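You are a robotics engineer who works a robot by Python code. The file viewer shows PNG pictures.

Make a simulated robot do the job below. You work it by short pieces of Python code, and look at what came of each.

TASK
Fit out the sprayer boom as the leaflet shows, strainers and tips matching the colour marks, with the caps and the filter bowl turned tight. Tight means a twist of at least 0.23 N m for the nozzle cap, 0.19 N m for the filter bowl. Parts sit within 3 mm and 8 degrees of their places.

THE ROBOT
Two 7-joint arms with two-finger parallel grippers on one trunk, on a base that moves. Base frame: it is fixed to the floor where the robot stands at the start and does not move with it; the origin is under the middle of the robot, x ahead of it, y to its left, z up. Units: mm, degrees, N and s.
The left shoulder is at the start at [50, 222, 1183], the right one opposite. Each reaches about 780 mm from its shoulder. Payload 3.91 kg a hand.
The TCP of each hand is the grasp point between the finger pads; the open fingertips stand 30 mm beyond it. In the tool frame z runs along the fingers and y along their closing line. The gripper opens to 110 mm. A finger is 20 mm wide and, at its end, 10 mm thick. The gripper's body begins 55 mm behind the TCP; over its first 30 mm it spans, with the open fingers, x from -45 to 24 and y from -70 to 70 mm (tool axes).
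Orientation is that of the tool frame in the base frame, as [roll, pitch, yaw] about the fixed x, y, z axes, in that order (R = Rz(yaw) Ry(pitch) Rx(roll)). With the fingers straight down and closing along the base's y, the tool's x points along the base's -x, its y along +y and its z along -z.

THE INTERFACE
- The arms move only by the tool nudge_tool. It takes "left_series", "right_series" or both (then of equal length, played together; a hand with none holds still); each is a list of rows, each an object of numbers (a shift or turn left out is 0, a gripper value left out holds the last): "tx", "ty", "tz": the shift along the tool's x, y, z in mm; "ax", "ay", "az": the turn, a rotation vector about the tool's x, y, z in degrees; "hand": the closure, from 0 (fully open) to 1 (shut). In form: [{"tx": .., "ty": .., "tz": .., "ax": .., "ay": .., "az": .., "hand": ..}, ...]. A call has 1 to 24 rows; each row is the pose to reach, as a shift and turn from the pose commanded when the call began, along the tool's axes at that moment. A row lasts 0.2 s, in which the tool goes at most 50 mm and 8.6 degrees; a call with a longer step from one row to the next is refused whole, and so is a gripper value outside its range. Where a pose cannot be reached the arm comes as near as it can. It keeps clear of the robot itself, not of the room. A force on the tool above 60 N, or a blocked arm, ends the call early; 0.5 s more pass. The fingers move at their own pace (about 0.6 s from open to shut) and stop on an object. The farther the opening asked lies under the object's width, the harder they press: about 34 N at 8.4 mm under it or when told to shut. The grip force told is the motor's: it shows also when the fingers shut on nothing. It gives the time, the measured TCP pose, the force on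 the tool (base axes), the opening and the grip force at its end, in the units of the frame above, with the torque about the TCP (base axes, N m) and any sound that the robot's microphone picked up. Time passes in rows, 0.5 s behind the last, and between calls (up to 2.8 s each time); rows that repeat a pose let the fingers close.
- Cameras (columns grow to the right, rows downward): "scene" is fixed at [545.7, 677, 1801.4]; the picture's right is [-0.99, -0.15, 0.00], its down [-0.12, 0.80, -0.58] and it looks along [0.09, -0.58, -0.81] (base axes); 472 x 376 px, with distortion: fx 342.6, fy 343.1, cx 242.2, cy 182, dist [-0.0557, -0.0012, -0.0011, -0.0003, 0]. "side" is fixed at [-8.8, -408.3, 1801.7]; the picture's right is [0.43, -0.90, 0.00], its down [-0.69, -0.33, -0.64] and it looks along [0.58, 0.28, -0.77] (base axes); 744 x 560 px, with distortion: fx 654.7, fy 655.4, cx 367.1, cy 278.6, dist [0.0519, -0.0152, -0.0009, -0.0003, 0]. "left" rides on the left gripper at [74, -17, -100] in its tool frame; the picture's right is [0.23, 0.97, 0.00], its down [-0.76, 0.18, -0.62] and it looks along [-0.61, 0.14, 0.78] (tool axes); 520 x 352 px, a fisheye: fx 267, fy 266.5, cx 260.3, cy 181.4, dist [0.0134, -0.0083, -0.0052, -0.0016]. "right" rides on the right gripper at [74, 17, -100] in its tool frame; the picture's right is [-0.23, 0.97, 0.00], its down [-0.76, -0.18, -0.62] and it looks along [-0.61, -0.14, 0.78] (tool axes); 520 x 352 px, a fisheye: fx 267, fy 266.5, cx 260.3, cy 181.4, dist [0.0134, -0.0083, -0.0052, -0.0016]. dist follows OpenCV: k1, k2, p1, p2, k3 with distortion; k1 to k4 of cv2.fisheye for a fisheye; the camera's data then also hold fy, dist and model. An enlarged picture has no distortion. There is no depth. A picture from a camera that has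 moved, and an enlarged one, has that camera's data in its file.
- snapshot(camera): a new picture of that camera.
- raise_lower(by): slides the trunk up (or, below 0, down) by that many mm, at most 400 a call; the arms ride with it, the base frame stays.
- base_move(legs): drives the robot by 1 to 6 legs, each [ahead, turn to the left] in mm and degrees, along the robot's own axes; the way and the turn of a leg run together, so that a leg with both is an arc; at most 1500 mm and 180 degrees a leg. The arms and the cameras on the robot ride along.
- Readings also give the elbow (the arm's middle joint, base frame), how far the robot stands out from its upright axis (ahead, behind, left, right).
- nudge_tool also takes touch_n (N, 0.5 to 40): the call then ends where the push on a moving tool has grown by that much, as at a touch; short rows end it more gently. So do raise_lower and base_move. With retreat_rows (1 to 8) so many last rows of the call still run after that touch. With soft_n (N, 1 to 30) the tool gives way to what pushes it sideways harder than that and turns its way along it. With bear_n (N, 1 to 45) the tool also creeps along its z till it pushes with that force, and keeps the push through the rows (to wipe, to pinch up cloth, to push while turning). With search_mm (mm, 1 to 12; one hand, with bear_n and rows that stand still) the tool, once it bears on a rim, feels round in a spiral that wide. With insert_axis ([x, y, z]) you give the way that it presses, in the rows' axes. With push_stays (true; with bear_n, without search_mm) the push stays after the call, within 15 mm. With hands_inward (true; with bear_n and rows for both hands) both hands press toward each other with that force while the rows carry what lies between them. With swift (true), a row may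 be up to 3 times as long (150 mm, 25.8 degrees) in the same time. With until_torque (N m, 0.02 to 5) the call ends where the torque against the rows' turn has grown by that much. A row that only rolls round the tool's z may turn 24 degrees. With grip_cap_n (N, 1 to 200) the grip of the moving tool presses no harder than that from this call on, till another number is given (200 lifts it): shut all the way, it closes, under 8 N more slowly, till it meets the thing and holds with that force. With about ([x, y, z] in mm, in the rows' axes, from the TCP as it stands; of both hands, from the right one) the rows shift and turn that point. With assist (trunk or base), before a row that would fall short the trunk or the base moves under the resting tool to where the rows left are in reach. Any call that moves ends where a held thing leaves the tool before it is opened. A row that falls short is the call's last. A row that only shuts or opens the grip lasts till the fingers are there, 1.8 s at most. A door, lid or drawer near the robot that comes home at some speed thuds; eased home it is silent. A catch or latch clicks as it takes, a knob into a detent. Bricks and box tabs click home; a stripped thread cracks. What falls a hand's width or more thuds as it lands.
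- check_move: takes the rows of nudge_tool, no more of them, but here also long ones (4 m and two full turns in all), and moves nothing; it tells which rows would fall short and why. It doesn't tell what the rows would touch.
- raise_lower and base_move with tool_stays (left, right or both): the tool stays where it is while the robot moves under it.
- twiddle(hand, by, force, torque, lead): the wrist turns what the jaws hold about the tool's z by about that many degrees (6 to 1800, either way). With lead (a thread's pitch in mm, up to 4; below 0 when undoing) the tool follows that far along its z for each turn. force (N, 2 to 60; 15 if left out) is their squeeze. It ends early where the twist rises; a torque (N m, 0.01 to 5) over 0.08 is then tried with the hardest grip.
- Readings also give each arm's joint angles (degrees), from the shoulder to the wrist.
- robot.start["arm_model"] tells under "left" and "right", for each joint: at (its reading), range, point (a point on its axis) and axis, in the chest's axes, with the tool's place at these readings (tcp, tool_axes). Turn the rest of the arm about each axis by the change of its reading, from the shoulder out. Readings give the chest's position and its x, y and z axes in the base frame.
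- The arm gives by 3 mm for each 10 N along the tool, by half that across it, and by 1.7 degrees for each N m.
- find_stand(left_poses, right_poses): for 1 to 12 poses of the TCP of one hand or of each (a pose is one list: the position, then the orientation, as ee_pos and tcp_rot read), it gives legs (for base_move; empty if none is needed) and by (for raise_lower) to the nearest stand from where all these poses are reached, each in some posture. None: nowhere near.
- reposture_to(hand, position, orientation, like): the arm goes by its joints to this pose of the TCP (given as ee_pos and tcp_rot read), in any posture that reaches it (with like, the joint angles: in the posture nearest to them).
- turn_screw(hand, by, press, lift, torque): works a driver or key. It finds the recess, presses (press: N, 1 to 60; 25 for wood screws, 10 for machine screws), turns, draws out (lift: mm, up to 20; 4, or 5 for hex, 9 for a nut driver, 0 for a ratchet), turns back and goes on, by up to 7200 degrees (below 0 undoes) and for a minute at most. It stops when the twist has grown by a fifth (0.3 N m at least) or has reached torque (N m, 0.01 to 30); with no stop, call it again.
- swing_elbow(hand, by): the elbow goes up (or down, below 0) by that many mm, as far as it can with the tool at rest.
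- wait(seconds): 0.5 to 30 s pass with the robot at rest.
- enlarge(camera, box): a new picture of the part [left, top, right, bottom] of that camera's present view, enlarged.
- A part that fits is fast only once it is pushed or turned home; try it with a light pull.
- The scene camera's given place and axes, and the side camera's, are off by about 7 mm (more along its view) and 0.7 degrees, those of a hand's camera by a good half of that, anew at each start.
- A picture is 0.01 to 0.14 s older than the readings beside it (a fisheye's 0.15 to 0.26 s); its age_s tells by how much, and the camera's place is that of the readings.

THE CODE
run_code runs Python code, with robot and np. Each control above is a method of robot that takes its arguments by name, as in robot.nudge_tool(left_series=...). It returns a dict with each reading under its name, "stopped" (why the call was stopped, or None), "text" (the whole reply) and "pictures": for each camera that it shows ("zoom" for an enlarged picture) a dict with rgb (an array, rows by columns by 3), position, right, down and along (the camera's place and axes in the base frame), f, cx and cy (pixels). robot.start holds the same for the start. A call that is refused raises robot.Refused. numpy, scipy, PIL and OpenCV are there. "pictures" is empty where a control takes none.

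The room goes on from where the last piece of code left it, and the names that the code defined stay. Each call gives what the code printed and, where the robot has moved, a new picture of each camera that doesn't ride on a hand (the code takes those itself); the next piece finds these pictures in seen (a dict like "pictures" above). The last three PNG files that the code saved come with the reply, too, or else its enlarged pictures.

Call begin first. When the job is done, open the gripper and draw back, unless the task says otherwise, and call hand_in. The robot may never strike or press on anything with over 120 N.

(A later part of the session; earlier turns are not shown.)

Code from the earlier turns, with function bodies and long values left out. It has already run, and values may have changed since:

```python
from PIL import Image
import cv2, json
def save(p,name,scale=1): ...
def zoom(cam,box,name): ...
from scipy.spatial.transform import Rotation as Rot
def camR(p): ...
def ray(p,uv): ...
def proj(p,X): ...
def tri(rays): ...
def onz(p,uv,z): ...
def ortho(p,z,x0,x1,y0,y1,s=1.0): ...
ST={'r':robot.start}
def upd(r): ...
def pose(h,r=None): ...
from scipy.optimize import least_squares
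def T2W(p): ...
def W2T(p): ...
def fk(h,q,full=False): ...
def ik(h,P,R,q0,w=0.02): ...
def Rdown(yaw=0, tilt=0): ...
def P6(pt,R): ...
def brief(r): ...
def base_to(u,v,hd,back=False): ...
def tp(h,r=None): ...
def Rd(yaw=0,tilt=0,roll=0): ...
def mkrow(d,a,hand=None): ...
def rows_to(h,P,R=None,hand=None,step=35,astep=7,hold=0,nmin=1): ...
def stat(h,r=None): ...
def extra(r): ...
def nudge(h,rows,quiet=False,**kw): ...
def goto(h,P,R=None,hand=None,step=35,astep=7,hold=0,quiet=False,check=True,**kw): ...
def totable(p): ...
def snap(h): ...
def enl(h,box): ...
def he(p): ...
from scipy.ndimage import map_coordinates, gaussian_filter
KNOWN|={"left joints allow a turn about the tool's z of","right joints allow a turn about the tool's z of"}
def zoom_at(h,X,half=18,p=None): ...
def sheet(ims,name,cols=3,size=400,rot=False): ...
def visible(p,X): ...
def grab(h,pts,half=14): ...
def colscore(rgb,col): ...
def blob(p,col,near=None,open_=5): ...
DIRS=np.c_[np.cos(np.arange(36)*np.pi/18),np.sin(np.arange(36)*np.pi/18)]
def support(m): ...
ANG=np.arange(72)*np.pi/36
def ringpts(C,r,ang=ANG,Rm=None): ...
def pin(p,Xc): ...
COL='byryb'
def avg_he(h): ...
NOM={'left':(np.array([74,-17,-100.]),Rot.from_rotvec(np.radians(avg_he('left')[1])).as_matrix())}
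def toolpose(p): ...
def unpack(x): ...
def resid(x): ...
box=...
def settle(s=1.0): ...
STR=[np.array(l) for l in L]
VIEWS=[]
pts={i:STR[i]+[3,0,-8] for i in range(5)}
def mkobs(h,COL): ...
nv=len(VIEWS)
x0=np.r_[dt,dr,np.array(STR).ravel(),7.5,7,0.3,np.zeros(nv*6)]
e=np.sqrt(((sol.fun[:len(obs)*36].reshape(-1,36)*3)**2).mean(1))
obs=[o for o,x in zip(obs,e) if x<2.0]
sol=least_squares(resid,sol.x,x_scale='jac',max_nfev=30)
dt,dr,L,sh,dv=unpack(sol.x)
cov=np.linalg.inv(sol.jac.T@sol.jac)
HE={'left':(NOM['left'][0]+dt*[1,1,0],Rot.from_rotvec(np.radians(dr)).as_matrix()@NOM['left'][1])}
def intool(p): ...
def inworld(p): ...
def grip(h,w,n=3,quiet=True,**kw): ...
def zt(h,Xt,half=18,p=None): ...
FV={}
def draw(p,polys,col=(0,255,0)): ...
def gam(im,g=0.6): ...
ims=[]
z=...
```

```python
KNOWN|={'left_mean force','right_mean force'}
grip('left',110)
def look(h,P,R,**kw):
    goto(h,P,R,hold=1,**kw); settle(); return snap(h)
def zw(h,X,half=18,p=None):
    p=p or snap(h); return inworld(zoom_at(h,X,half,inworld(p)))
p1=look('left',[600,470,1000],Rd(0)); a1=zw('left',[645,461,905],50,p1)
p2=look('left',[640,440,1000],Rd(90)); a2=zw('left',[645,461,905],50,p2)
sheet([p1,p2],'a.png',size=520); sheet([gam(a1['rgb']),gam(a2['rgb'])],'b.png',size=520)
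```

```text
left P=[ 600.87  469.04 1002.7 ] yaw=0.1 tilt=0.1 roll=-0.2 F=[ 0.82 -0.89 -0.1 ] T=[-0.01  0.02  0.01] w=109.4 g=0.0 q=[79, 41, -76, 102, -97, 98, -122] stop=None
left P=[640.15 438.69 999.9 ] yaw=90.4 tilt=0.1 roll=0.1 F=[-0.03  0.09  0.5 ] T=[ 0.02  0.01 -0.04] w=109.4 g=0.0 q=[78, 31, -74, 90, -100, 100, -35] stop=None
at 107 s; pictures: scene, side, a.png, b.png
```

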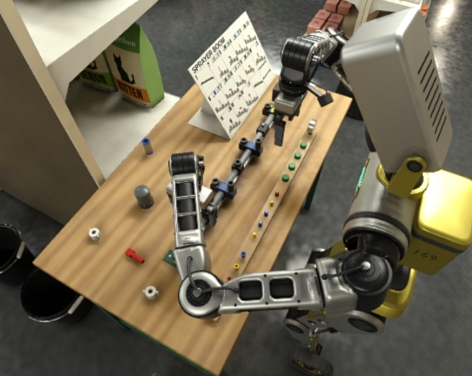

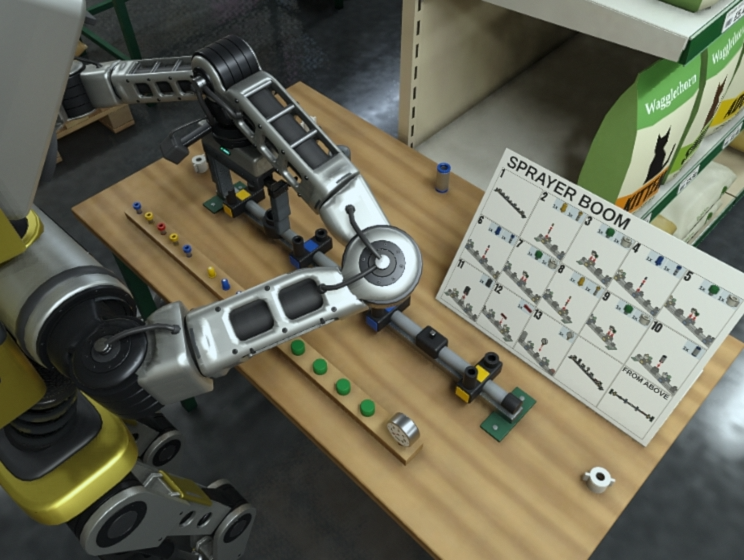

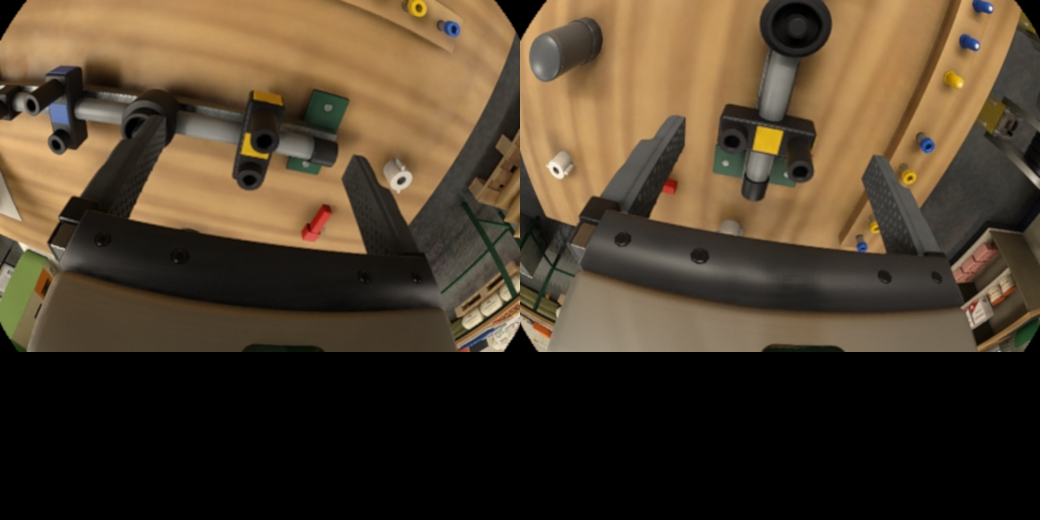

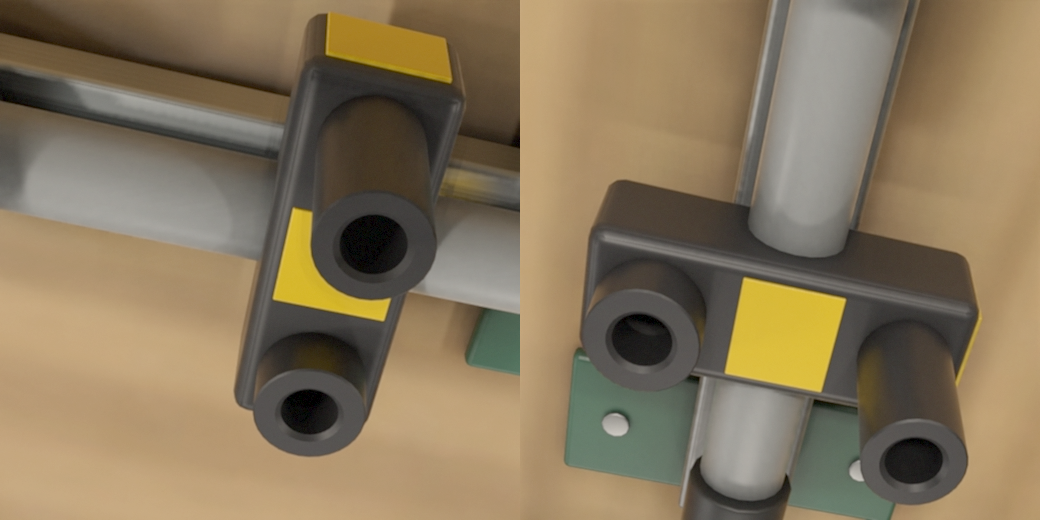

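```python
def prep(p,g=0.6,s=1.0):
    if '_g' not in p or p['_gk']!=(g,s):
        p['_g']=gaussian_filter(255*(np.asarray(p['rgb']).astype(np.float32)/255.)**g,(s,s,0)); p['_gk']=(g,s)
    return p['_g']
def samp(im,uv): return np.stack([map_coordinates(im[...,c],[uv[...,1],uv[...,0]],order=1,mode='nearest') for c in range(3)],-1)
def projn(p,X): return np.atleast_2d(proj(p,X))
def edges(p,uv,nrm,win,pol=0):
    im=prep(p); t=np.arange(-win-1,win+1.01,0.5); tan=np.c_[-nrm[:,1],nrm[:,0]]
    S_=sum(samp(im,uv[:,None]+t[None,:,None]*nrm[:,None]+k*tan[:,None]) for k in(-2,-1,0,1,2))/5
    d=S_[:,2:]-S_[:,:-2]; g=np.linalg.norm(d,axis=2); tt=t[1:-1]
    if pol: g=np.maximum(0,pol*d.sum(2)/1.73)
    gw=g*np.exp(-0.5*(tt/win)**2)
    i=np.clip(gw.argmax(1),1,len(tt)-2); k=np.arange(len(uv))
    a,b,c=g[k,i-1],g[k,i],g[k,i+1]; den=a-2*b+c; off=np.where(den<-1e-6,0.5*(a-c)/np.where(den<-1e-6,den,-1),0)
    s=tt[i]+0.5*np.clip(off,-1,1); ok=(b>=a)&(b>=c)
    H,W=im.shape[:2]; ok&=(uv[:,0]>3)&(uv[:,0]<W-4)&(uv[:,1]>3)&(uv[:,1]<H-4)
    return uv+s[:,None]*nrm,b*ok
def ringuv(p,C,r,dz,ang,Rm):
    ax=Rm[:,2]; c=np.array(C,float)+dz*ax
    uv=projn(p,ringpts(c,r,ang,Rm)); tg=projn(p,ringpts(c,r,ang+0.01,Rm))-uv
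    n=np.c_[tg[:,1],-tg[:,0]]; n/=np.linalg.norm(n,axis=1)[:,None]
    n*=np.sign((n*(uv-proj(p,c))).sum(1))[:,None]
    return uv,n
def fitrings(ps,C,rings,Rm=None,free=(0,1,2),freer=(),freez=(),wins=(12,6,3,2),thr=1.2,verbose=False,mask=None):
    """rings: (r,dz,a0,a1,pol); angles in degrees, 0 = towards the camera. Rm[:,2] is 'up'."""
    if isinstance(ps,dict): ps=[ps]
    Rm=np.eye(3) if Rm is None else Rm
    C=np.array(C,float); rings=[list(r) for r in rings]; free=list(free)
    def angs(p,rg):
        d=Rm.T@(p['position']-C); a=np.arctan2(d[1],d[0]); return a+np.radians(np.arange(rg[2],rg[3],4.))
    for win in wins:
        data=[]
        for p in ps:
            for j,rg in enumerate(rings):
                an=angs(p,rg); uv,n=ringuv(p,C,rg[0],rg[1],an,Rm); e,g=edges(p,uv,n,win,rg[4]); ok=g>thr
                if mask is not None: ok&=mask(p,ringpts(C+rg[1]*Rm[:,2],rg[0],an,Rm))
                if ok.sum()>2: data.append((p,j,an[ok],e[ok],n[ok],np.minimum(1,g[ok]/4)))
        def un(x):
            c=C.copy(); c[free]+=x[:len(free)]; rs=[list(r) for r in rings]
            for k,j in enumerate(freer): rs[j][0]+=x[len(free)+k]
            for k,j in enumerate(freez): rs[j][1]+=x[len(free)+len(freer)+k]
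            return c,rs
        def f(x):
            c,rs=un(x)
            return np.concatenate([w*((projn(p,ringpts(c+rs[j][1]*Rm[:,2],rs[j][0],an,Rm))-e)*n).sum(1) for p,j,an,e,n,w in data]+[0.02*x])
        s=least_squares(f,np.zeros(len(free)+len(freer)+len(freez)),loss='cauchy',f_scale=max(0.6,win/4))
        C,rings=un(s.x)
    res=s.fun[:-len(s.x)]; tot=sum(len(angs(p,rg)) for p in ps for rg in rings)
    info=dict(inl=round(float((np.abs(res)<1).sum()/tot),2),med=round(float(np.median(np.abs(res))),2))
    ims=[]
    for p in ps:
        q=dict(p); q['rgb']=gam(p['rgb']); im=draw(q,[[C]])
        for rg in rings:
            for u in projn(p,ringpts(C+rg[1]*Rm[:,2],rg[0],angs(p,rg)[::2],Rm)): cv2.circle(im,(int(u[0]*16),int(u[1]*16)),16,(0,255,0),-1,cv2.LINE_AA,4)
        ims.append(im)
    if verbose: print(C,[(round(r[0],2),round(r[1],2)) for r in rings],info)
    return C,rings,info,ims
N1,e=tri([ray(a1,(373,244)),ray(a2,(393,458))]); print(N1,e)
V1,e=tri([ray(a1,(309,408)),ray(a2,(121,338))]); print(V1,e)
for C,pp,uvs in [(N1,a1,[(311,240),(333,243),(341,243)]),(V1,a1,[(253,405),(274,406),(281,408)])]:
    print([np.linalg.norm(onz(pp,uv,C[2])-C) for uv in uvs])
```

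```text
[615.36 475.78 938.23] [0.22 0.22]
[671.3  475.64 914.04] [0.6 0.6]
[np.float64(10.410145497275508), np.float64(6.756072634961201), np.float64(5.436567498425972)]
[np.float64(12.24624041250407), np.float64(7.817534776652956), np.float64(6.302705041871863)]
at 107 s; pictures: none, as the robot has not moved
```

```python
ZN=[];ZV=[];ZF=[]
F1=np.array([643,367,915.])
for P,yaw in [([640,460,985],90),([640,480,985],135),([640,480,985],180),([640,480,985],45),([630,476,985],0),([640,476,985],-40)]:
    p=look('left',P,Rd(yaw),quiet=True)
    ZN.append(zw('left',N1,17,p)); ZV.append(zw('left',V1,19,p))
NECK=[(10.4,0,-180,180,0),(6.75,0,-180,180,0)]
PORT=[(12.2,0,-180,180,0),(7.8,0,-180,180,0)]
N1,NECK,info,i1=fitrings(ZN,N1,NECK,freer=(0,1),verbose=True)
V1,PORT,info,i2=fitrings(ZV,V1,PORT,freer=(0,1),verbose=True)
i1=[];i2=[]
for z in ZN: i1+=fitrings(z,N1,NECK,verbose=True)[3]
for z in ZV: i2+=fitrings(z,V1,PORT,verbose=True)[3]
sheet(i1,'a.png',size=380); sheet(i2,'b.png',size=380)
```

```text
[615.2  475.3  939.16] [(np.float64(10.4), 0), (np.float64(6.53), 0)] {'inl': 0.21, 'med': 0.27}
[671.16 475.33 915.02] [(np.float64(12.01), 0), (np.float64(7.14), 0)] {'inl': 0.15, 'med': 0.37}
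[615.53 474.87 939.38] [(np.float64(10.4), 0), (np.float64(6.53), 0)] {'inl': 0.49, 'med': 0.13}
[615.19 475.3  939.15] [(np.float64(10.4), 0), (np.float64(6.53), 0)] {'inl': 0.52, 'med': 0.14}
[614.42 475.14 938.15] [(np.float64(10.4), 0), (np.float64(6.53), 0)] {'inl': 0.27, 'med': 0.27}
[615.48 474.95 937.02] [(np.float64(10.4), 0), (np.float64(6.53), 0)] {'inl': 0.22, 'med': 0.19}
[615.66 475.07 937.74] [(np.float64(10.4), 0), (np.float64(6.53), 0)] {'inl': 0.26, 'med': 0.46}
[614.98 475.49 940.08] [(np.float64(10.4), 0), (np.float64(6.53), 0)] {'inl': 0.43, 'med': 0.38}
[671.81 476.71 912.54] [(np.float64(12.01), 0), (np.float64(7.14), 0)] {'inl': 0.32, 'med': 0.39}
[670.08 476.29 911.78] [(np.float64(12.01), 0), (np.float64(7.14), 0)] {'inl': 0.28, 'med': 0.23}
[671.05 475.35 914.68] [(np.float64(12.01), 0), (np.float64(7.14), 0)] {'inl': 0.37, 'med': 0.21}
[673.03 475.23 911.3 ] [(np.float64(12.01), 0), (np.float64(7.14), 0)] {'inl': 0.25, 'med': 0.29}
[672.92 474.9  912.58] [(np.float64(12.01), 0), (np.float64(7.14), 0)] {'inl': 0.31, 'med': 0.26}
[671.86 474.66 914.33] [(np.float64(12.01), 0), (np.float64(7.14), 0)] {'inl': 0.52, 'med': 0.19}
at 125 s; pictures: scene, side, a.png, b.png
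```

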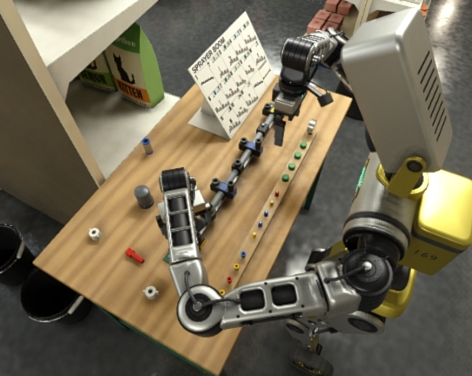

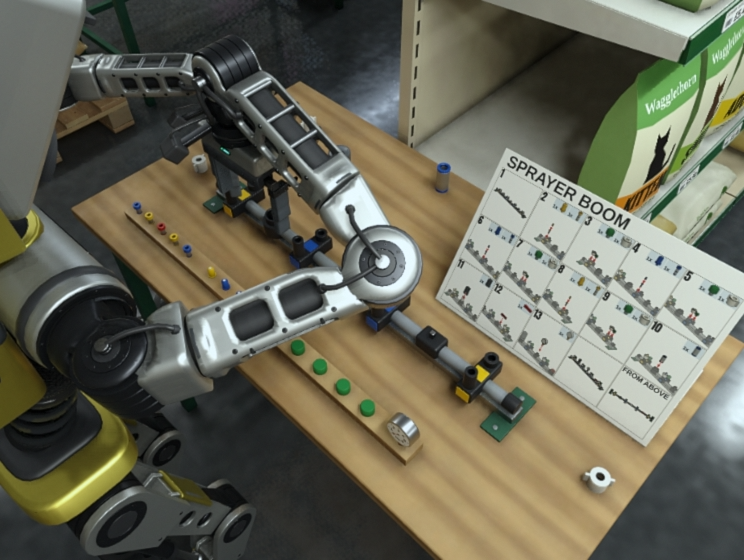

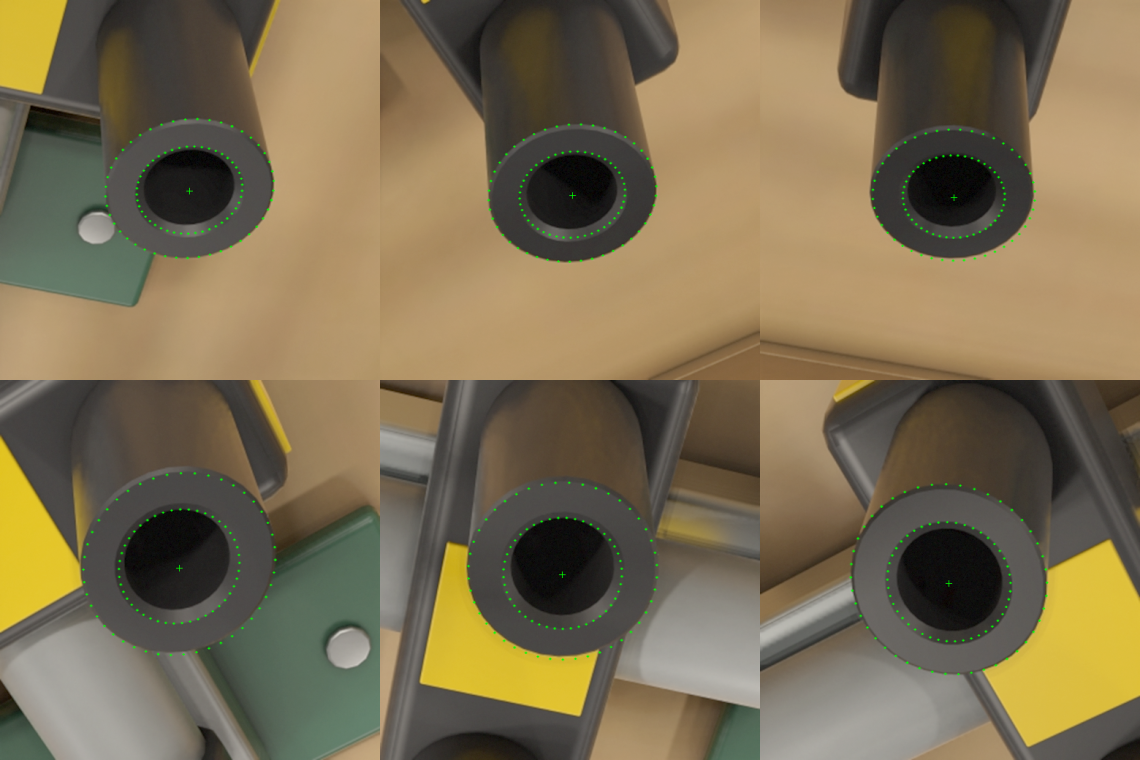

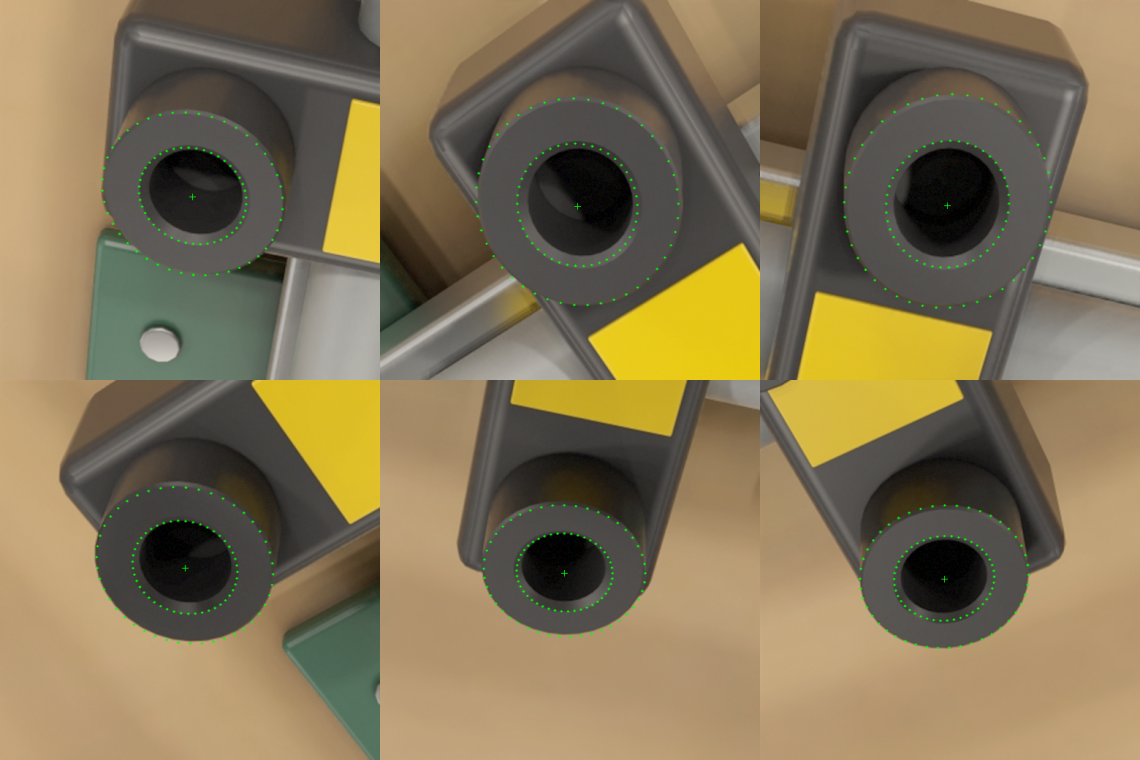

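```python
def fr(ps,C,rings,**k):
    C,r,i,ims=fitrings(ps,C,rings,**k); print(C,[(round(float(a[0]),2),round(float(a[1]),2)) for a in r],i); return C,r,i,ims
i1=[];i2=[]
for z in ZN:
    C,r,_,_=fitrings(z,N1,[(10.4,0,-180,180,0)])
    C,r,_,im=fr(z,C,[(10.4,0,-180,180,0),(5.45,-1.3,70,290,1)],freer=(1,),freez=(1,),wins=(5,3,2)); i1+=im
for z in ZV:
    C,r,_,_=fitrings(z,V1,[(12.2,0,-180,180,0)])
    C,r,_,im=fr(z,C,[(12.2,0,-180,180,0),(6.3,-1.3,70,290,1)],freer=(1,),freez=(1,),wins=(5,3,2)); i2+=im
sheet(i1,'a.png',size=330); sheet(i2,'b.png',size=330)
```

```text
[615.51 474.92 939.29] [(10.4, 0.0), (5.61, -0.65)] {'inl': 0.83, 'med': 0.08}
[615.16 475.31 939.1 ] [(10.4, 0.0), (5.62, -0.62)] {'inl': 0.88, 'med': 0.07}
[615.54 475.65 939.08] [(10.4, 0.0), (5.62, -0.63)] {'inl': 0.89, 'med': 0.09}
[615.65 475.29 935.67] [(10.4, 0.0), (5.79, -1.42)] {'inl': 0.63, 'med': 0.1}
[616.42 475.21 935.48] [(10.4, 0.0), (5.79, -1.28)] {'inl': 0.58, 'med': 0.12}
[615.04 475.44 939.95] [(10.4, 0.0), (5.61, -0.67)] {'inl': 0.78, 'med': 0.12}
[671.62 476.96 911.46] [(12.2, 0.0), (6.26, -0.71)] {'inl': 0.7, 'med': 0.07}
[669.87 476.1  911.16] [(12.2, 0.0), (6.26, -0.68)] {'inl': 0.82, 'med': 0.08}
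[669.95 474.95 910.88] [(12.2, 0.0), (6.27, -0.72)] {'inl': 0.74, 'med': 0.11}
[672.8  474.84 911.03] [(12.2, 0.0), (6.27, -0.59)] {'inl': 0.86, 'med': 0.09}
[673.22 474.72 911.44] [(12.2, 0.0), (6.26, -0.64)] {'inl': 0.86, 'med': 0.07}
[673.44 474.03 911.67] [(12.2, 0.0), (6.26, -0.63)] {'inl': 0.83, 'med': 0.07}
at 125 s; pictures: a.png, b.png
```

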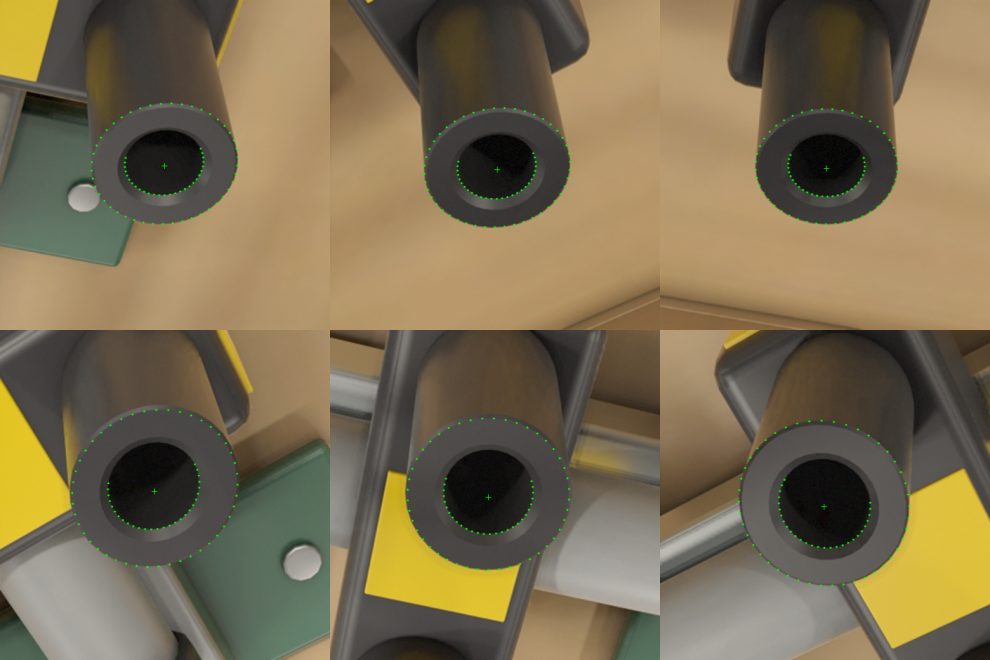

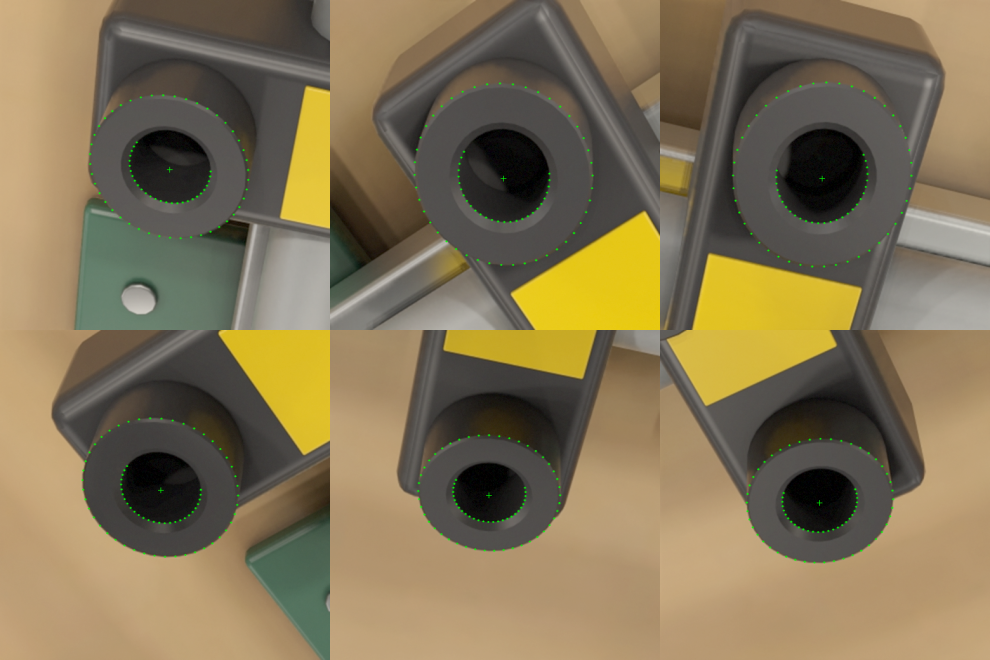

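```python
NECK=[(10.4,0,80,280,0),(5.61,-0.65,-180,180,1)]
PORT=[(12.0,0,80,280,0),(6.16,-0.65,-180,180,1)]
for z in ZN: fr(z,N1,NECK)
for z in ZV: fr(z,V1,PORT)
p=look('left',[560,440,1010],Rd(0),quiet=True)
p=look('left',[470,330,960],Rd(0))
save(p,'a.png',1.5)
TIP=[np.array([483.,v,885]) for v in (364,322,280,238,196)]
zs=[zw('left',TIP[i]-[0,0,10],22,p) for i in (0,1,2,3)]
sheet(zs,'b.png',cols=2,size=450)
```

```text
[615.54 474.86 939.38] [(10.4, 0.0), (5.61, -0.65)] {'inl': 0.89, 'med': 0.07}
[615.19 475.3  939.16] [(10.4, 0.0), (5.61, -0.65)] {'inl': 0.94, 'med': 0.11}
[615.61 475.67 939.19] [(10.4, 0.0), (5.61, -0.65)] {'inl': 0.86, 'med': 0.12}
[615.91 476.24 933.85] [(10.4, 0.0), (5.61, -0.65)] {'inl': 0.21, 'med': 0.42}
[614.28 474.72 939.62] [(10.4, 0.0), (5.61, -0.65)] {'inl': 0.84, 'med': 0.08}
[614.99 475.48 940.04] [(10.4, 0.0), (5.61, -0.65)] {'inl': 0.79, 'med': 0.12}
[671.36 475.42 914.23] [(12.0, 0.0), (6.16, -0.65)] {'inl': 0.79, 'med': 0.08}
[670.54 475.44 913.98] [(12.0, 0.0), (6.16, -0.65)] {'inl': 0.9, 'med': 0.09}
[670.81 475.33 913.82] [(12.0, 0.0), (6.16, -0.65)] {'inl': 0.78, 'med': 0.09}
[670.83 474.63 915.72] [(12.0, 0.0), (6.16, -0.65)] {'inl': 0.11, 'med': 0.17}
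[671.32 474.49 914.13] [(12.0, 0.0), (6.16, -0.65)] {'inl': 0.88, 'med': 0.07}
[671.85 474.65 914.37] [(12.0, 0.0), (6.16, -0.65)] {'inl': 0.94, 'med': 0.07}
left P=[469.96 330.33 958.9 ] yaw=0.3 tilt=-0.2 roll=0.2 F=[0.66 0.22 0.4 ] T=[-0.01  0.02  0.01] w=109.4 g=0.1 q=[74, 22, -83, 120, -103, 98, -85] stop=None
at 130 s; pictures: scene, side, a.png, b.png
```

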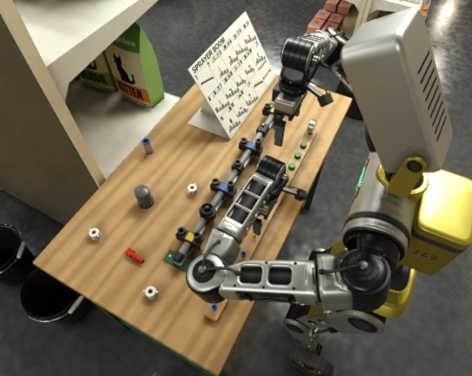

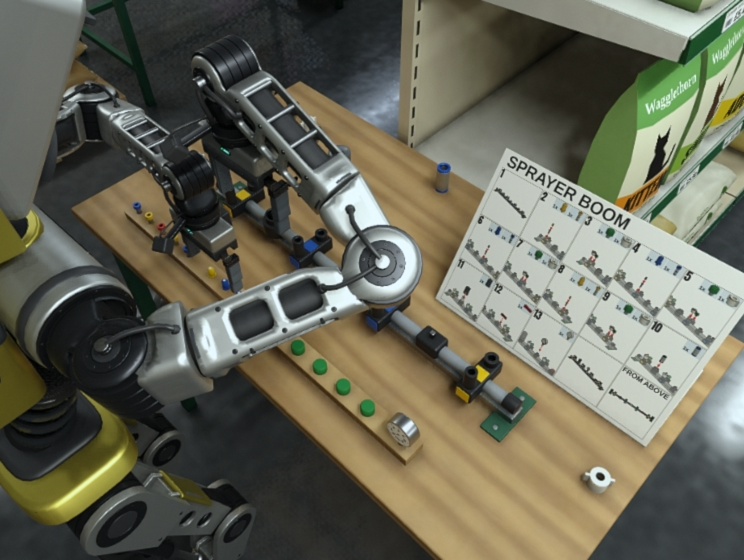

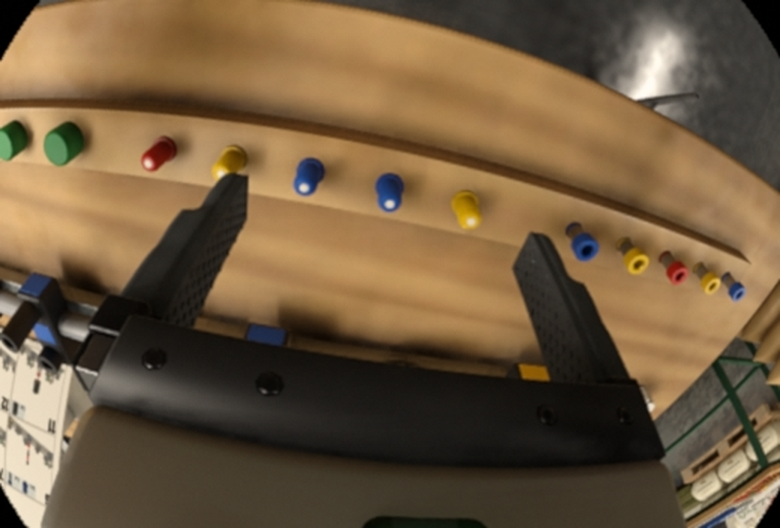

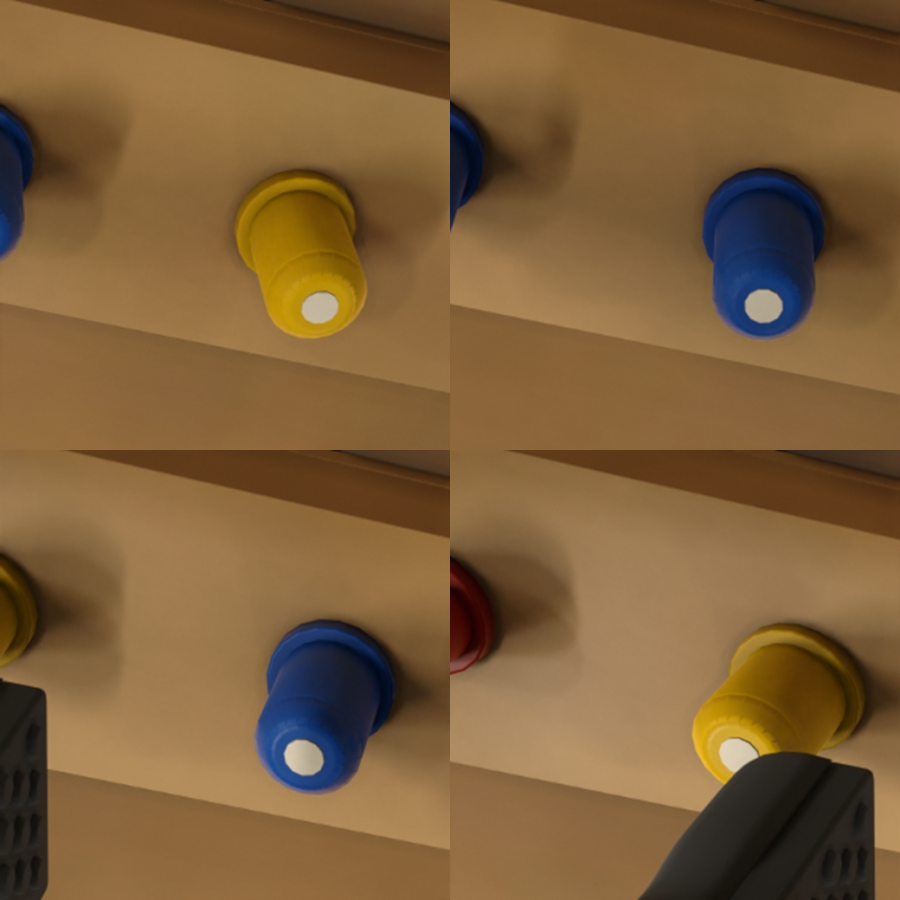

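```python
def coarse(p,C,rings,Rm=None,rad=45,mask=None):
    Rm=np.eye(3) if Rm is None else Rm; C=np.array(C,float)
    im=prep(p,0.6,1.5); gx=np.gradient(im,axis=1); gy=np.gradient(im,axis=0); H,W=im.shape[:2]
    best=(-1,None)
    v=C-p['position']; dist=np.linalg.norm(v)
    sh=np.arange(-rad,rad+1,2); SX,SY=np.meshgrid(sh,sh)
    for dd in (0,-4,4):
        Cd=C+v/dist*dd; d=Rm.T@(p['position']-Cd); a=np.arctan2(d[1],d[0]); sc=np.zeros(SX.shape)
        for rg in rings:
            an=a+np.radians(np.arange(rg[2],rg[3],8.)); uv,n=ringuv(p,Cd,rg[0],rg[1],an,Rm)
            if mask is not None:
                ok=mask(p,ringpts(Cd+rg[1]*Rm[:,2],rg[0],an,Rm)); uv=uv[ok]; n=n[ok]
            for u,nn in zip(uv,n):
                x=np.clip(int(round(u[0]))+SX,0,W-1); y=np.clip(int(round(u[1]))+SY,0,H-1)
                g=gx[y,x]*nn[0]+gy[y,x]*nn[1]; t=-gx[y,x]*nn[1]+gy[y,x]*nn[0]
                gn=np.maximum(0,rg[4]*g.sum(-1)/1.73) if rg[4] else np.linalg.norm(g,axis=-1)
                sc+=np.clip(gn-1.0*np.linalg.norm(t,axis=-1),0,5)
        i=np.unravel_index(sc.argmax(),sc.shape)
        if sc[i]>best[0]:
            o,dr_=ray(p,proj(p,Cd)+[SX[i],SY[i]]); best=(sc[i],o+dr_*(dist+dd))
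    return best[1]
def locate(p,C,rings,Rm=None,rad=45,mask=None,pr=True,**k):
    C=coarse(p,C,rings,Rm,rad,mask)
    return (fr if pr else fitrings)(p,C,rings,Rm=Rm,wins=(7,4,2.5,2),mask=mask,**k)
locate(ZN[3],N1,NECK); locate(ZV[3],V1,PORT)
goto('right',[480,-30,1120],Rd(0))
TIP=[np.array([483.,v,885]) for v in (373,331,289,247,205)]
ZT=[]
for P,yaw in [([483,350,960],0),([440,373,945],0),([483,310,945],90),([483,373,945],90),([483,373,945],180)]:
    p=look('left',P,Rd(yaw),quiet=True); ZT.append(zw('left',TIP[0]-[0,0,10],20,p))
sheet(ZT,'a.png',size=380)
```

```text
[615.04 473.28 939.59] [(10.4, 0.0), (5.61, -0.65)] {'inl': 0.94, 'med': 0.1}
[671.58 473.82 913.84] [(12.0, 0.0), (6.16, -0.65)] {'inl': 0.82, 'med': 0.1}
right P=[ 480.05  -30.75 1119.9 ] yaw=0.2 tilt=0.1 roll=0.4 F=[-0.35  0.73 -0.8 ] T=[-0.03  0.02 -0.01] w=110.0 g=0.2 q=[101, 81, -76, 124, -74, 108, -133] stop=None
at 146 s; pictures: scene, side, a.png
```

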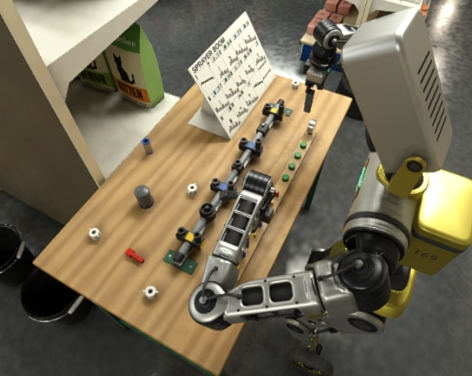

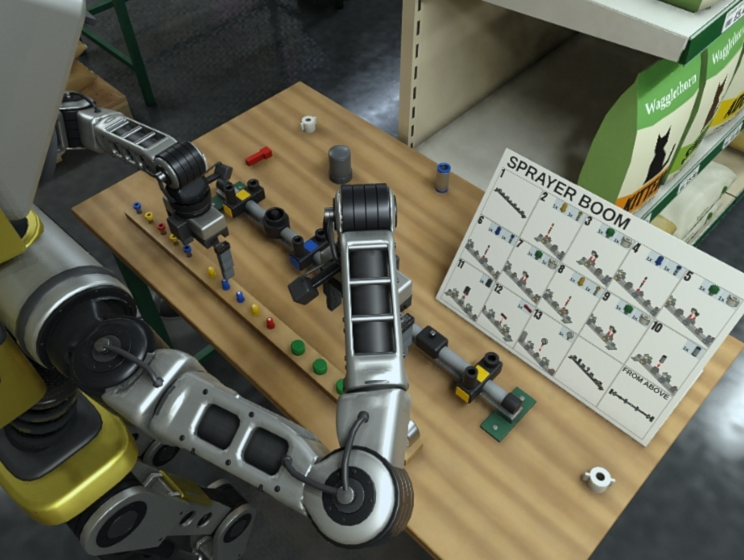

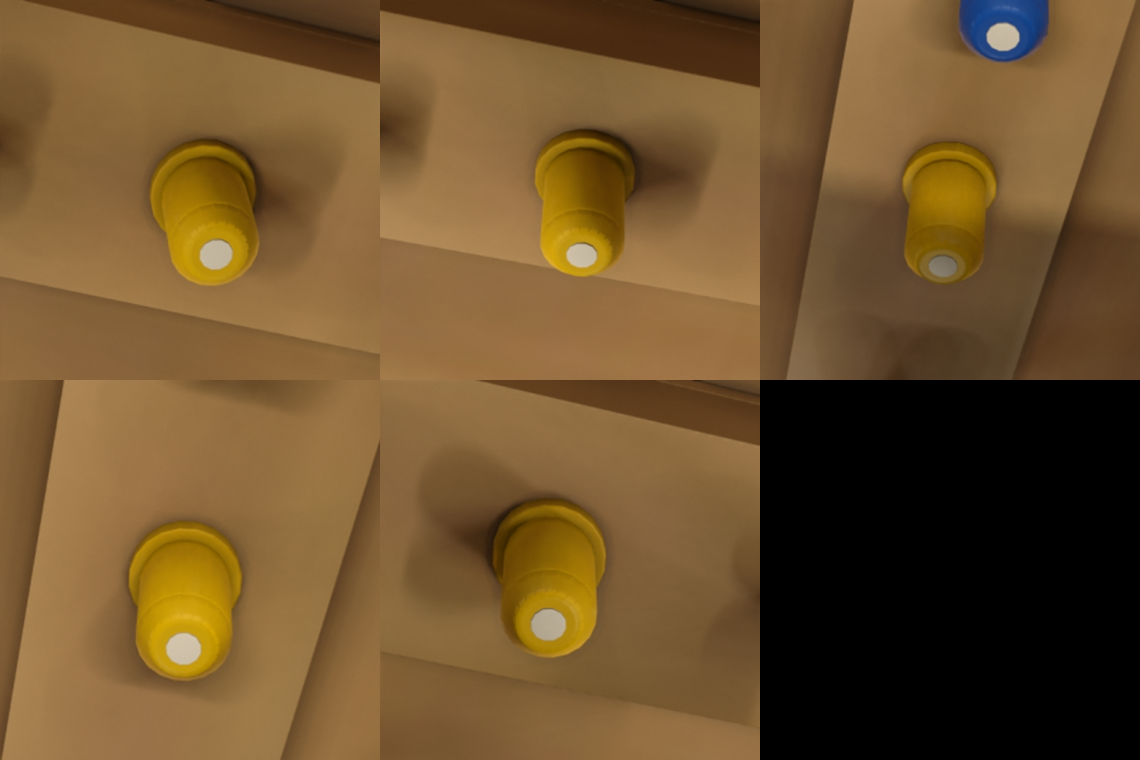

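```python
k=520/380
T0,e=tri([ray(z,np.array(uv)*k) for z,uv in zip(ZT,[(216,254),(201,255),(182,266),(183,269),(168,244)])]); print(T0,e)
def hull_uv(p,C,prof,Rm=None):
    Rm=np.eye(3) if Rm is None else Rm
    return projn(p,np.vstack([ringpts(np.array(C)+dz*Rm[:,2],r,ANG,Rm) for r,dz in prof]))
def filled(m):
    c=max(cv2.findContours(m,cv2.RETR_EXTERNAL,cv2.CHAIN_APPROX_NONE)[0],key=len); o=np.zeros_like(m); cv2.drawContours(o,[c],-1,1,-1); return o
def fitshape(zs,col,C,proff,s0,extra_pt=None):
    sup=[support(blob(z,col,proj(z,C)))+0.5 for z in zs]; n=len(zs); ns=len(s0)
    def f(x):
        c=x[:3]; pr=proff(x[3:3+ns]); dv=x[3+ns:].reshape(n,3); out=[]
        for i,(z,s,d) in enumerate(zip(zs,sup,dv)):
            out.append(((hull_uv(z,c+d,pr)@DIRS.T).max(0)-s)/2)
            if extra_pt is not None: out.append((proj(z,c+d)-extra_pt[i])/1.0)
        return np.r_[np.concatenate(out),dv.ravel()/0.6,(x[3:3+ns]-s0)/3]
    s=least_squares(f,np.r_[C,s0,np.zeros(3*n)],loss='soft_l1')
    print(s.x[:3],s.x[3:3+ns],'rms',np.sqrt((s.fun**2).mean())*2); return s.x[:3],s.x[3:3+ns]
def whitec(z,near):
    a=np.asarray(z['rgb']).astype(float); m=((a[...,2]/(a.sum(2)+1)>0.26)&(a[...,2]/(a.sum(2)+1)<0.36)&(a.sum(2)>220)).astype(np.uint8)
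    m=cv2.morphologyEx(m,cv2.MORPH_OPEN,np.ones((7,7),np.uint8))
    n,lab,st,cen=cv2.connectedComponentsWithStats(m); i=1+np.argmin(np.linalg.norm(cen[1:]-near,axis=1)); return cen[i]
wc=[whitec(z,proj(z,T0)) for z in ZT]
T0,sT=fitshape(ZT,'y',T0,lambda s:[(s[0],-s[1]),(s[2],-s[3]),(s[2],-s[3]-s[4])],np.array([5.6,3,7.5,18,2]),wc)
TIPP=[(sT[0],-sT[1]),(sT[2],-sT[3]),(sT[2],-sT[3]-sT[4])]
# strainer rings
ZS=[inworld(v['z'][3]) for v in VIEWS if 3 in v['z']]
STRP=[(7.47,0),(7.47,-7.2)]
ims=[]
for z in ZS[:6]:
    C,r,i,im=locate(z,STR[3]*[1,1,0]+[0,0,890.6],[(7.47,0,90,270,0),(7.47,-7.2,-70,70,0),(3.3,-0.9,-180,180,1)],freer=(2,),freez=(1,2)); ims+=im
sheet(ims,'a.png',size=330)
```

```text
[483.2  375.58 889.86] [0.68 0.7  0.17 0.07 0.22]
[483.08 375.77 889.7 ] [ 5.88  2.85  7.52 17.85  2.6 ] rms 0.8934770272857301
[483.67 573.37 890.59] [(7.47, 0.0), (7.47, -7.18), (3.56, -0.53)] {'inl': 0.86, 'med': 0.06}
[483.04 573.66 890.55] [(7.47, 0.0), (7.47, -7.18), (3.56, -0.49)] {'inl': 0.88, 'med': 0.09}
[482.7  573.78 890.85] [(7.47, 0.0), (7.47, -7.18), (3.57, -0.43)] {'inl': 0.87, 'med': 0.07}
[483.12 573.93 889.8 ] [(7.47, 0.0), (7.47, -7.13), (3.57, -0.42)] {'inl': 0.83, 'med': 0.08}
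[483.79 573.17 889.35] [(7.47, 0.0), (7.47, -7.73), (3.59, -0.64)] {'inl': 0.91, 'med': 0.07}
[482.19 573.53 890.08] [(7.47, 0.0), (7.47, -7.05), (3.56, -0.39)] {'inl': 0.8, 'med': 0.07}
at 146 s; pictures: a.png
```

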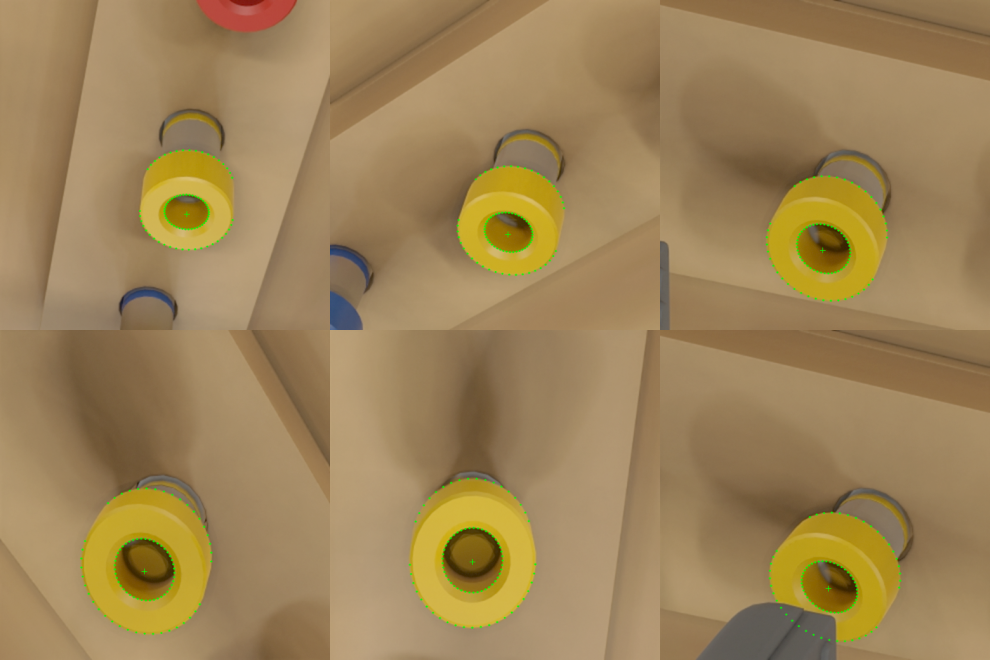

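```python
def rel(h,d,hand=None,step=30,hold=0,quiet=True,rot=None,**kw):
    P0,R0=tp(h); dt_=R0.T@np.array(d,float); a=np.zeros(3) if rot is None else R0.T@np.array(rot,float)
    n=int(min(24-hold,max(1,np.ceil(np.linalg.norm(dt_)/step),np.ceil(np.linalg.norm(a)/7))))
    return nudge(h,[mkrow(dt_*k/n,a*k/n,hand) for k in list(range(1,n+1))+[n]*hold],quiet=quiet,**kw)
def fingermask(w):
    # True where a point is not hidden by the fingers (tool frame boxes)
    def m(p,X):
        P,R=toolpose(p['raw']); o=HE[p['h']][0]; Xt=(np.atleast_2d(X)-P)@R; ok=np.ones(len(Xt),bool)
        for s in np.linspace(0.3,0.999,120):
            q=o+(Xt-o)*s; th=np.where(q[:,2]>5,11,18); wx=np.where(q[:,2]>5,12,14)
            ok&=~((np.abs(q[:,0])<wx)&(q[:,2]<30.7)&(np.abs(q[:,1])>w/2-0.6)&(np.abs(q[:,1])<w/2+th))
        return ok
    return m
def zw(h,X,half=18,p=None):
    p=p or snap(h); z=zoom_at(h,X,half,inworld(p)); q=inworld(z); q['raw']=z; q['tool']=toolpose(z); return q
STRR=[(7.47,0,90,270,0),(7.47,-7.2,-70,70,0),(3.56,-0.47,-180,180,1)]
def meas(h,X,rings,half=16,rad=60,**k):
    z=zw(h,X,half); C,r,i,im=locate(z,X,rings,rad=rad,mask=fingermask(ST['r'][h+'_gripper_width']),pr=False,**k)
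    P,R=z['tool']; print('  meas',C,'tool',R.T@(C-P),i)
    return C,P,R,i,im[0]
def servo(h,X,rings,at,half=16,tol=0.15,n=4,mininl=0.4,**k):
    """bring the feature to the tool-frame point 'at' (measured along world-vertical)"""
    for it in range(n):
        C,P,R,i,im=meas(h,X,rings,half,**k); X=C
        if i['inl']<mininl: sheet([im],'a.png',size=520); raise RuntimeError('bad fit')
        at=np.array(at,float); a=R@np.array([at[0],at[1],30.]) - np.array([0,0,at[2]-30])
        d=C-P-a
        if np.linalg.norm(d[:2])<tol and abs(d[2])<0.6 or it==n-1: break
        rel(h,d,hold=1); settle()
    print('  left over',d); return C,im
goto('left',[483,480,980],Rd(0),hand=1-34/110,quiet=True)
X=np.array([483.3,573.5,890.6])
goto('left',X+[0,0,45],Rd(0),hold=1); settle()
C,im=servo('left',X,STRR,[0,0,42])
sheet([im,snap('left')],'a.png',size=520)
```

```text
left P=[484.49 571.44 934.8 ] yaw=0.3 tilt=0.1 roll=0.4 F=[-0.85 -0.92 -0.2 ] T=[-0.04  0.02  0.  ] w=34.4 g=0.1 q=[70, 72, -83, 128, -103, 84, -124] stop=None
  meas [484.15 574.02 889.24] tool [ 0.06  2.19 44.99] {'inl': 0.62, 'med': 0.16}
  meas [483.67 573.   889.93] tool [ 0.1  -0.08 42.85] {'inl': 0.71, 'med': 0.14}
  meas [483.66 573.03 890.  ] tool [ 0.11 -0.04 42.77] {'inl': 0.68, 'med': 0.11}
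  meas [483.98 573.84 890.22] tool [-0.42 -0.95 41.89] {'inl': 0.73, 'med': 0.16}
  left over [ 0.43 -0.85  0.11]
at 158 s; pictures: scene, side, a.png
```

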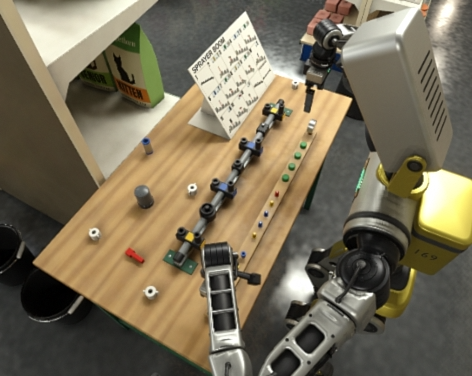

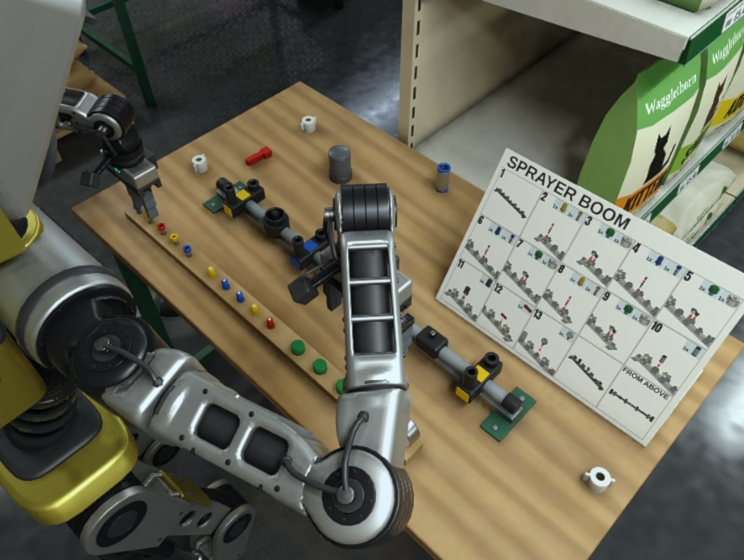

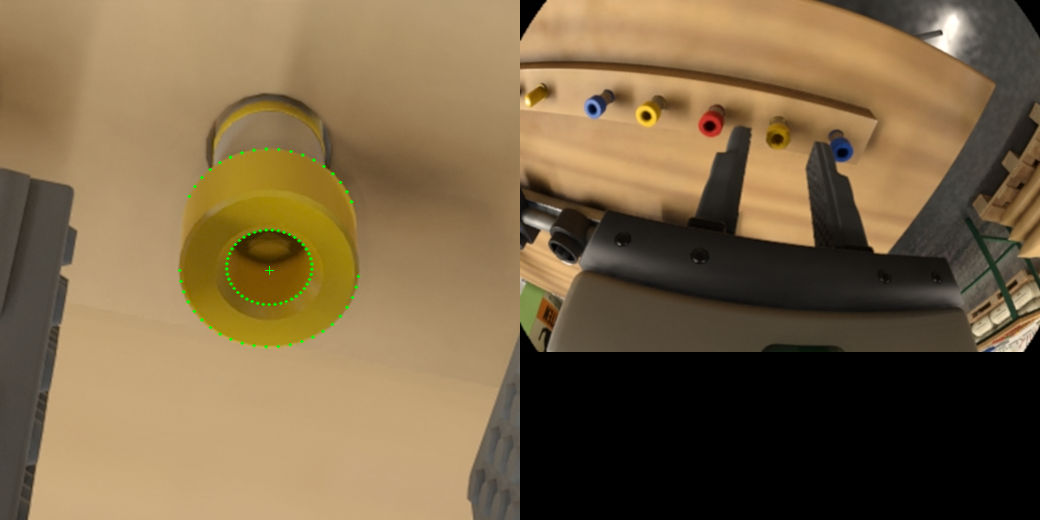

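```python
def mq(h='left',X=None,rings=None,half=16):
    z=zw(h,X,half); C,r,i,im=locate(z,X,rings,rad=60,mask=fingermask(ST['r'][h+'_gripper_width']),pr=False)
    P,R=z['tool']; return P-C
m0=mq('left',C,STRR); print(m0)
cum=np.zeros(3)
for d in [[0.4,0,0]]*4+[[0,0.4,0]]*4+[[-0.4,-0.4,0]]*4:
    rel('left',d,hold=1); settle(); cum+=d; print('cmd',cum,'got',mq('left',C,STRR)-m0)
print('with an excursion')
for d in [[0,0,0],[0,0,0],[0.4,0,0],[0.4,0,0],[0,0.4,0],[0,0.4,0],[-0.8,-0.8,0]]:
    P0,R0=tp('left'); d=np.array(d,float)
    nudge('left',[mkrow(R0.T@(d+[0,0,k]),[0,0,0]) for k in (8,8,4,0,0)],quiet=True); settle(); cum+=d; print('cmd',cum,'got',mq('left',C,STRR)-m0)
Image.new('RGB',(8,8)).save('a.png')
```

```text
[-0.43  0.62 41.84]
cmd [0.4 0.  0. ] got [ 0.02 -0.02 -0.01]
cmd [0.8 0.  0. ] got [ 0.59 -0.21 -0.15]
cmd [1.2 0.  0. ] got [ 0.62 -0.23 -1.22]
cmd [1.6 0.  0. ] got [ 1.53  0.18 -1.2 ]
cmd [1.6 0.4 0. ] got [ 2.4   0.61 -1.22]
cmd [1.6 0.8 0. ] got [ 2.38  0.67 -1.22]
cmd [1.6 1.2 0. ] got [ 1.81  1.6  -1.09]
cmd [1.6 1.6 0. ] got [ 2.71  1.96 -1.02]
cmd [1.2 1.2 0. ] got [ 2.29  1.71 -1.62]
cmd [0.8 0.8 0. ] got [ 1.85  1.25 -1.62]
cmd [0.4 0.4 0. ] got [ 1.8   1.25 -0.52]
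cmd [0. 0. 0.] got [ 0.37  1.7  -0.56]
with an excursion
cmd [0. 0. 0.] got [ 0.61  1.71 -0.24]
cmd [0. 0. 0.] got [-0.04  1.38 -1.12]
cmd [0.4 0.  0. ] got [ 0.07  1.33 -0.64]
cmd [0.8 0.  0. ] got [ 1.05  1.01 -0.96]
cmd [0.8 0.4 0. ] got [ 0.82  1.85 -1.64]
cmd [0.8 0.8 0. ] got [ 1.29  2.23 -1.28]
cmd [0. 0. 0.] got [ 0.42  0.7  -1.93]
at 192 s; pictures: scene, side, a.png
```

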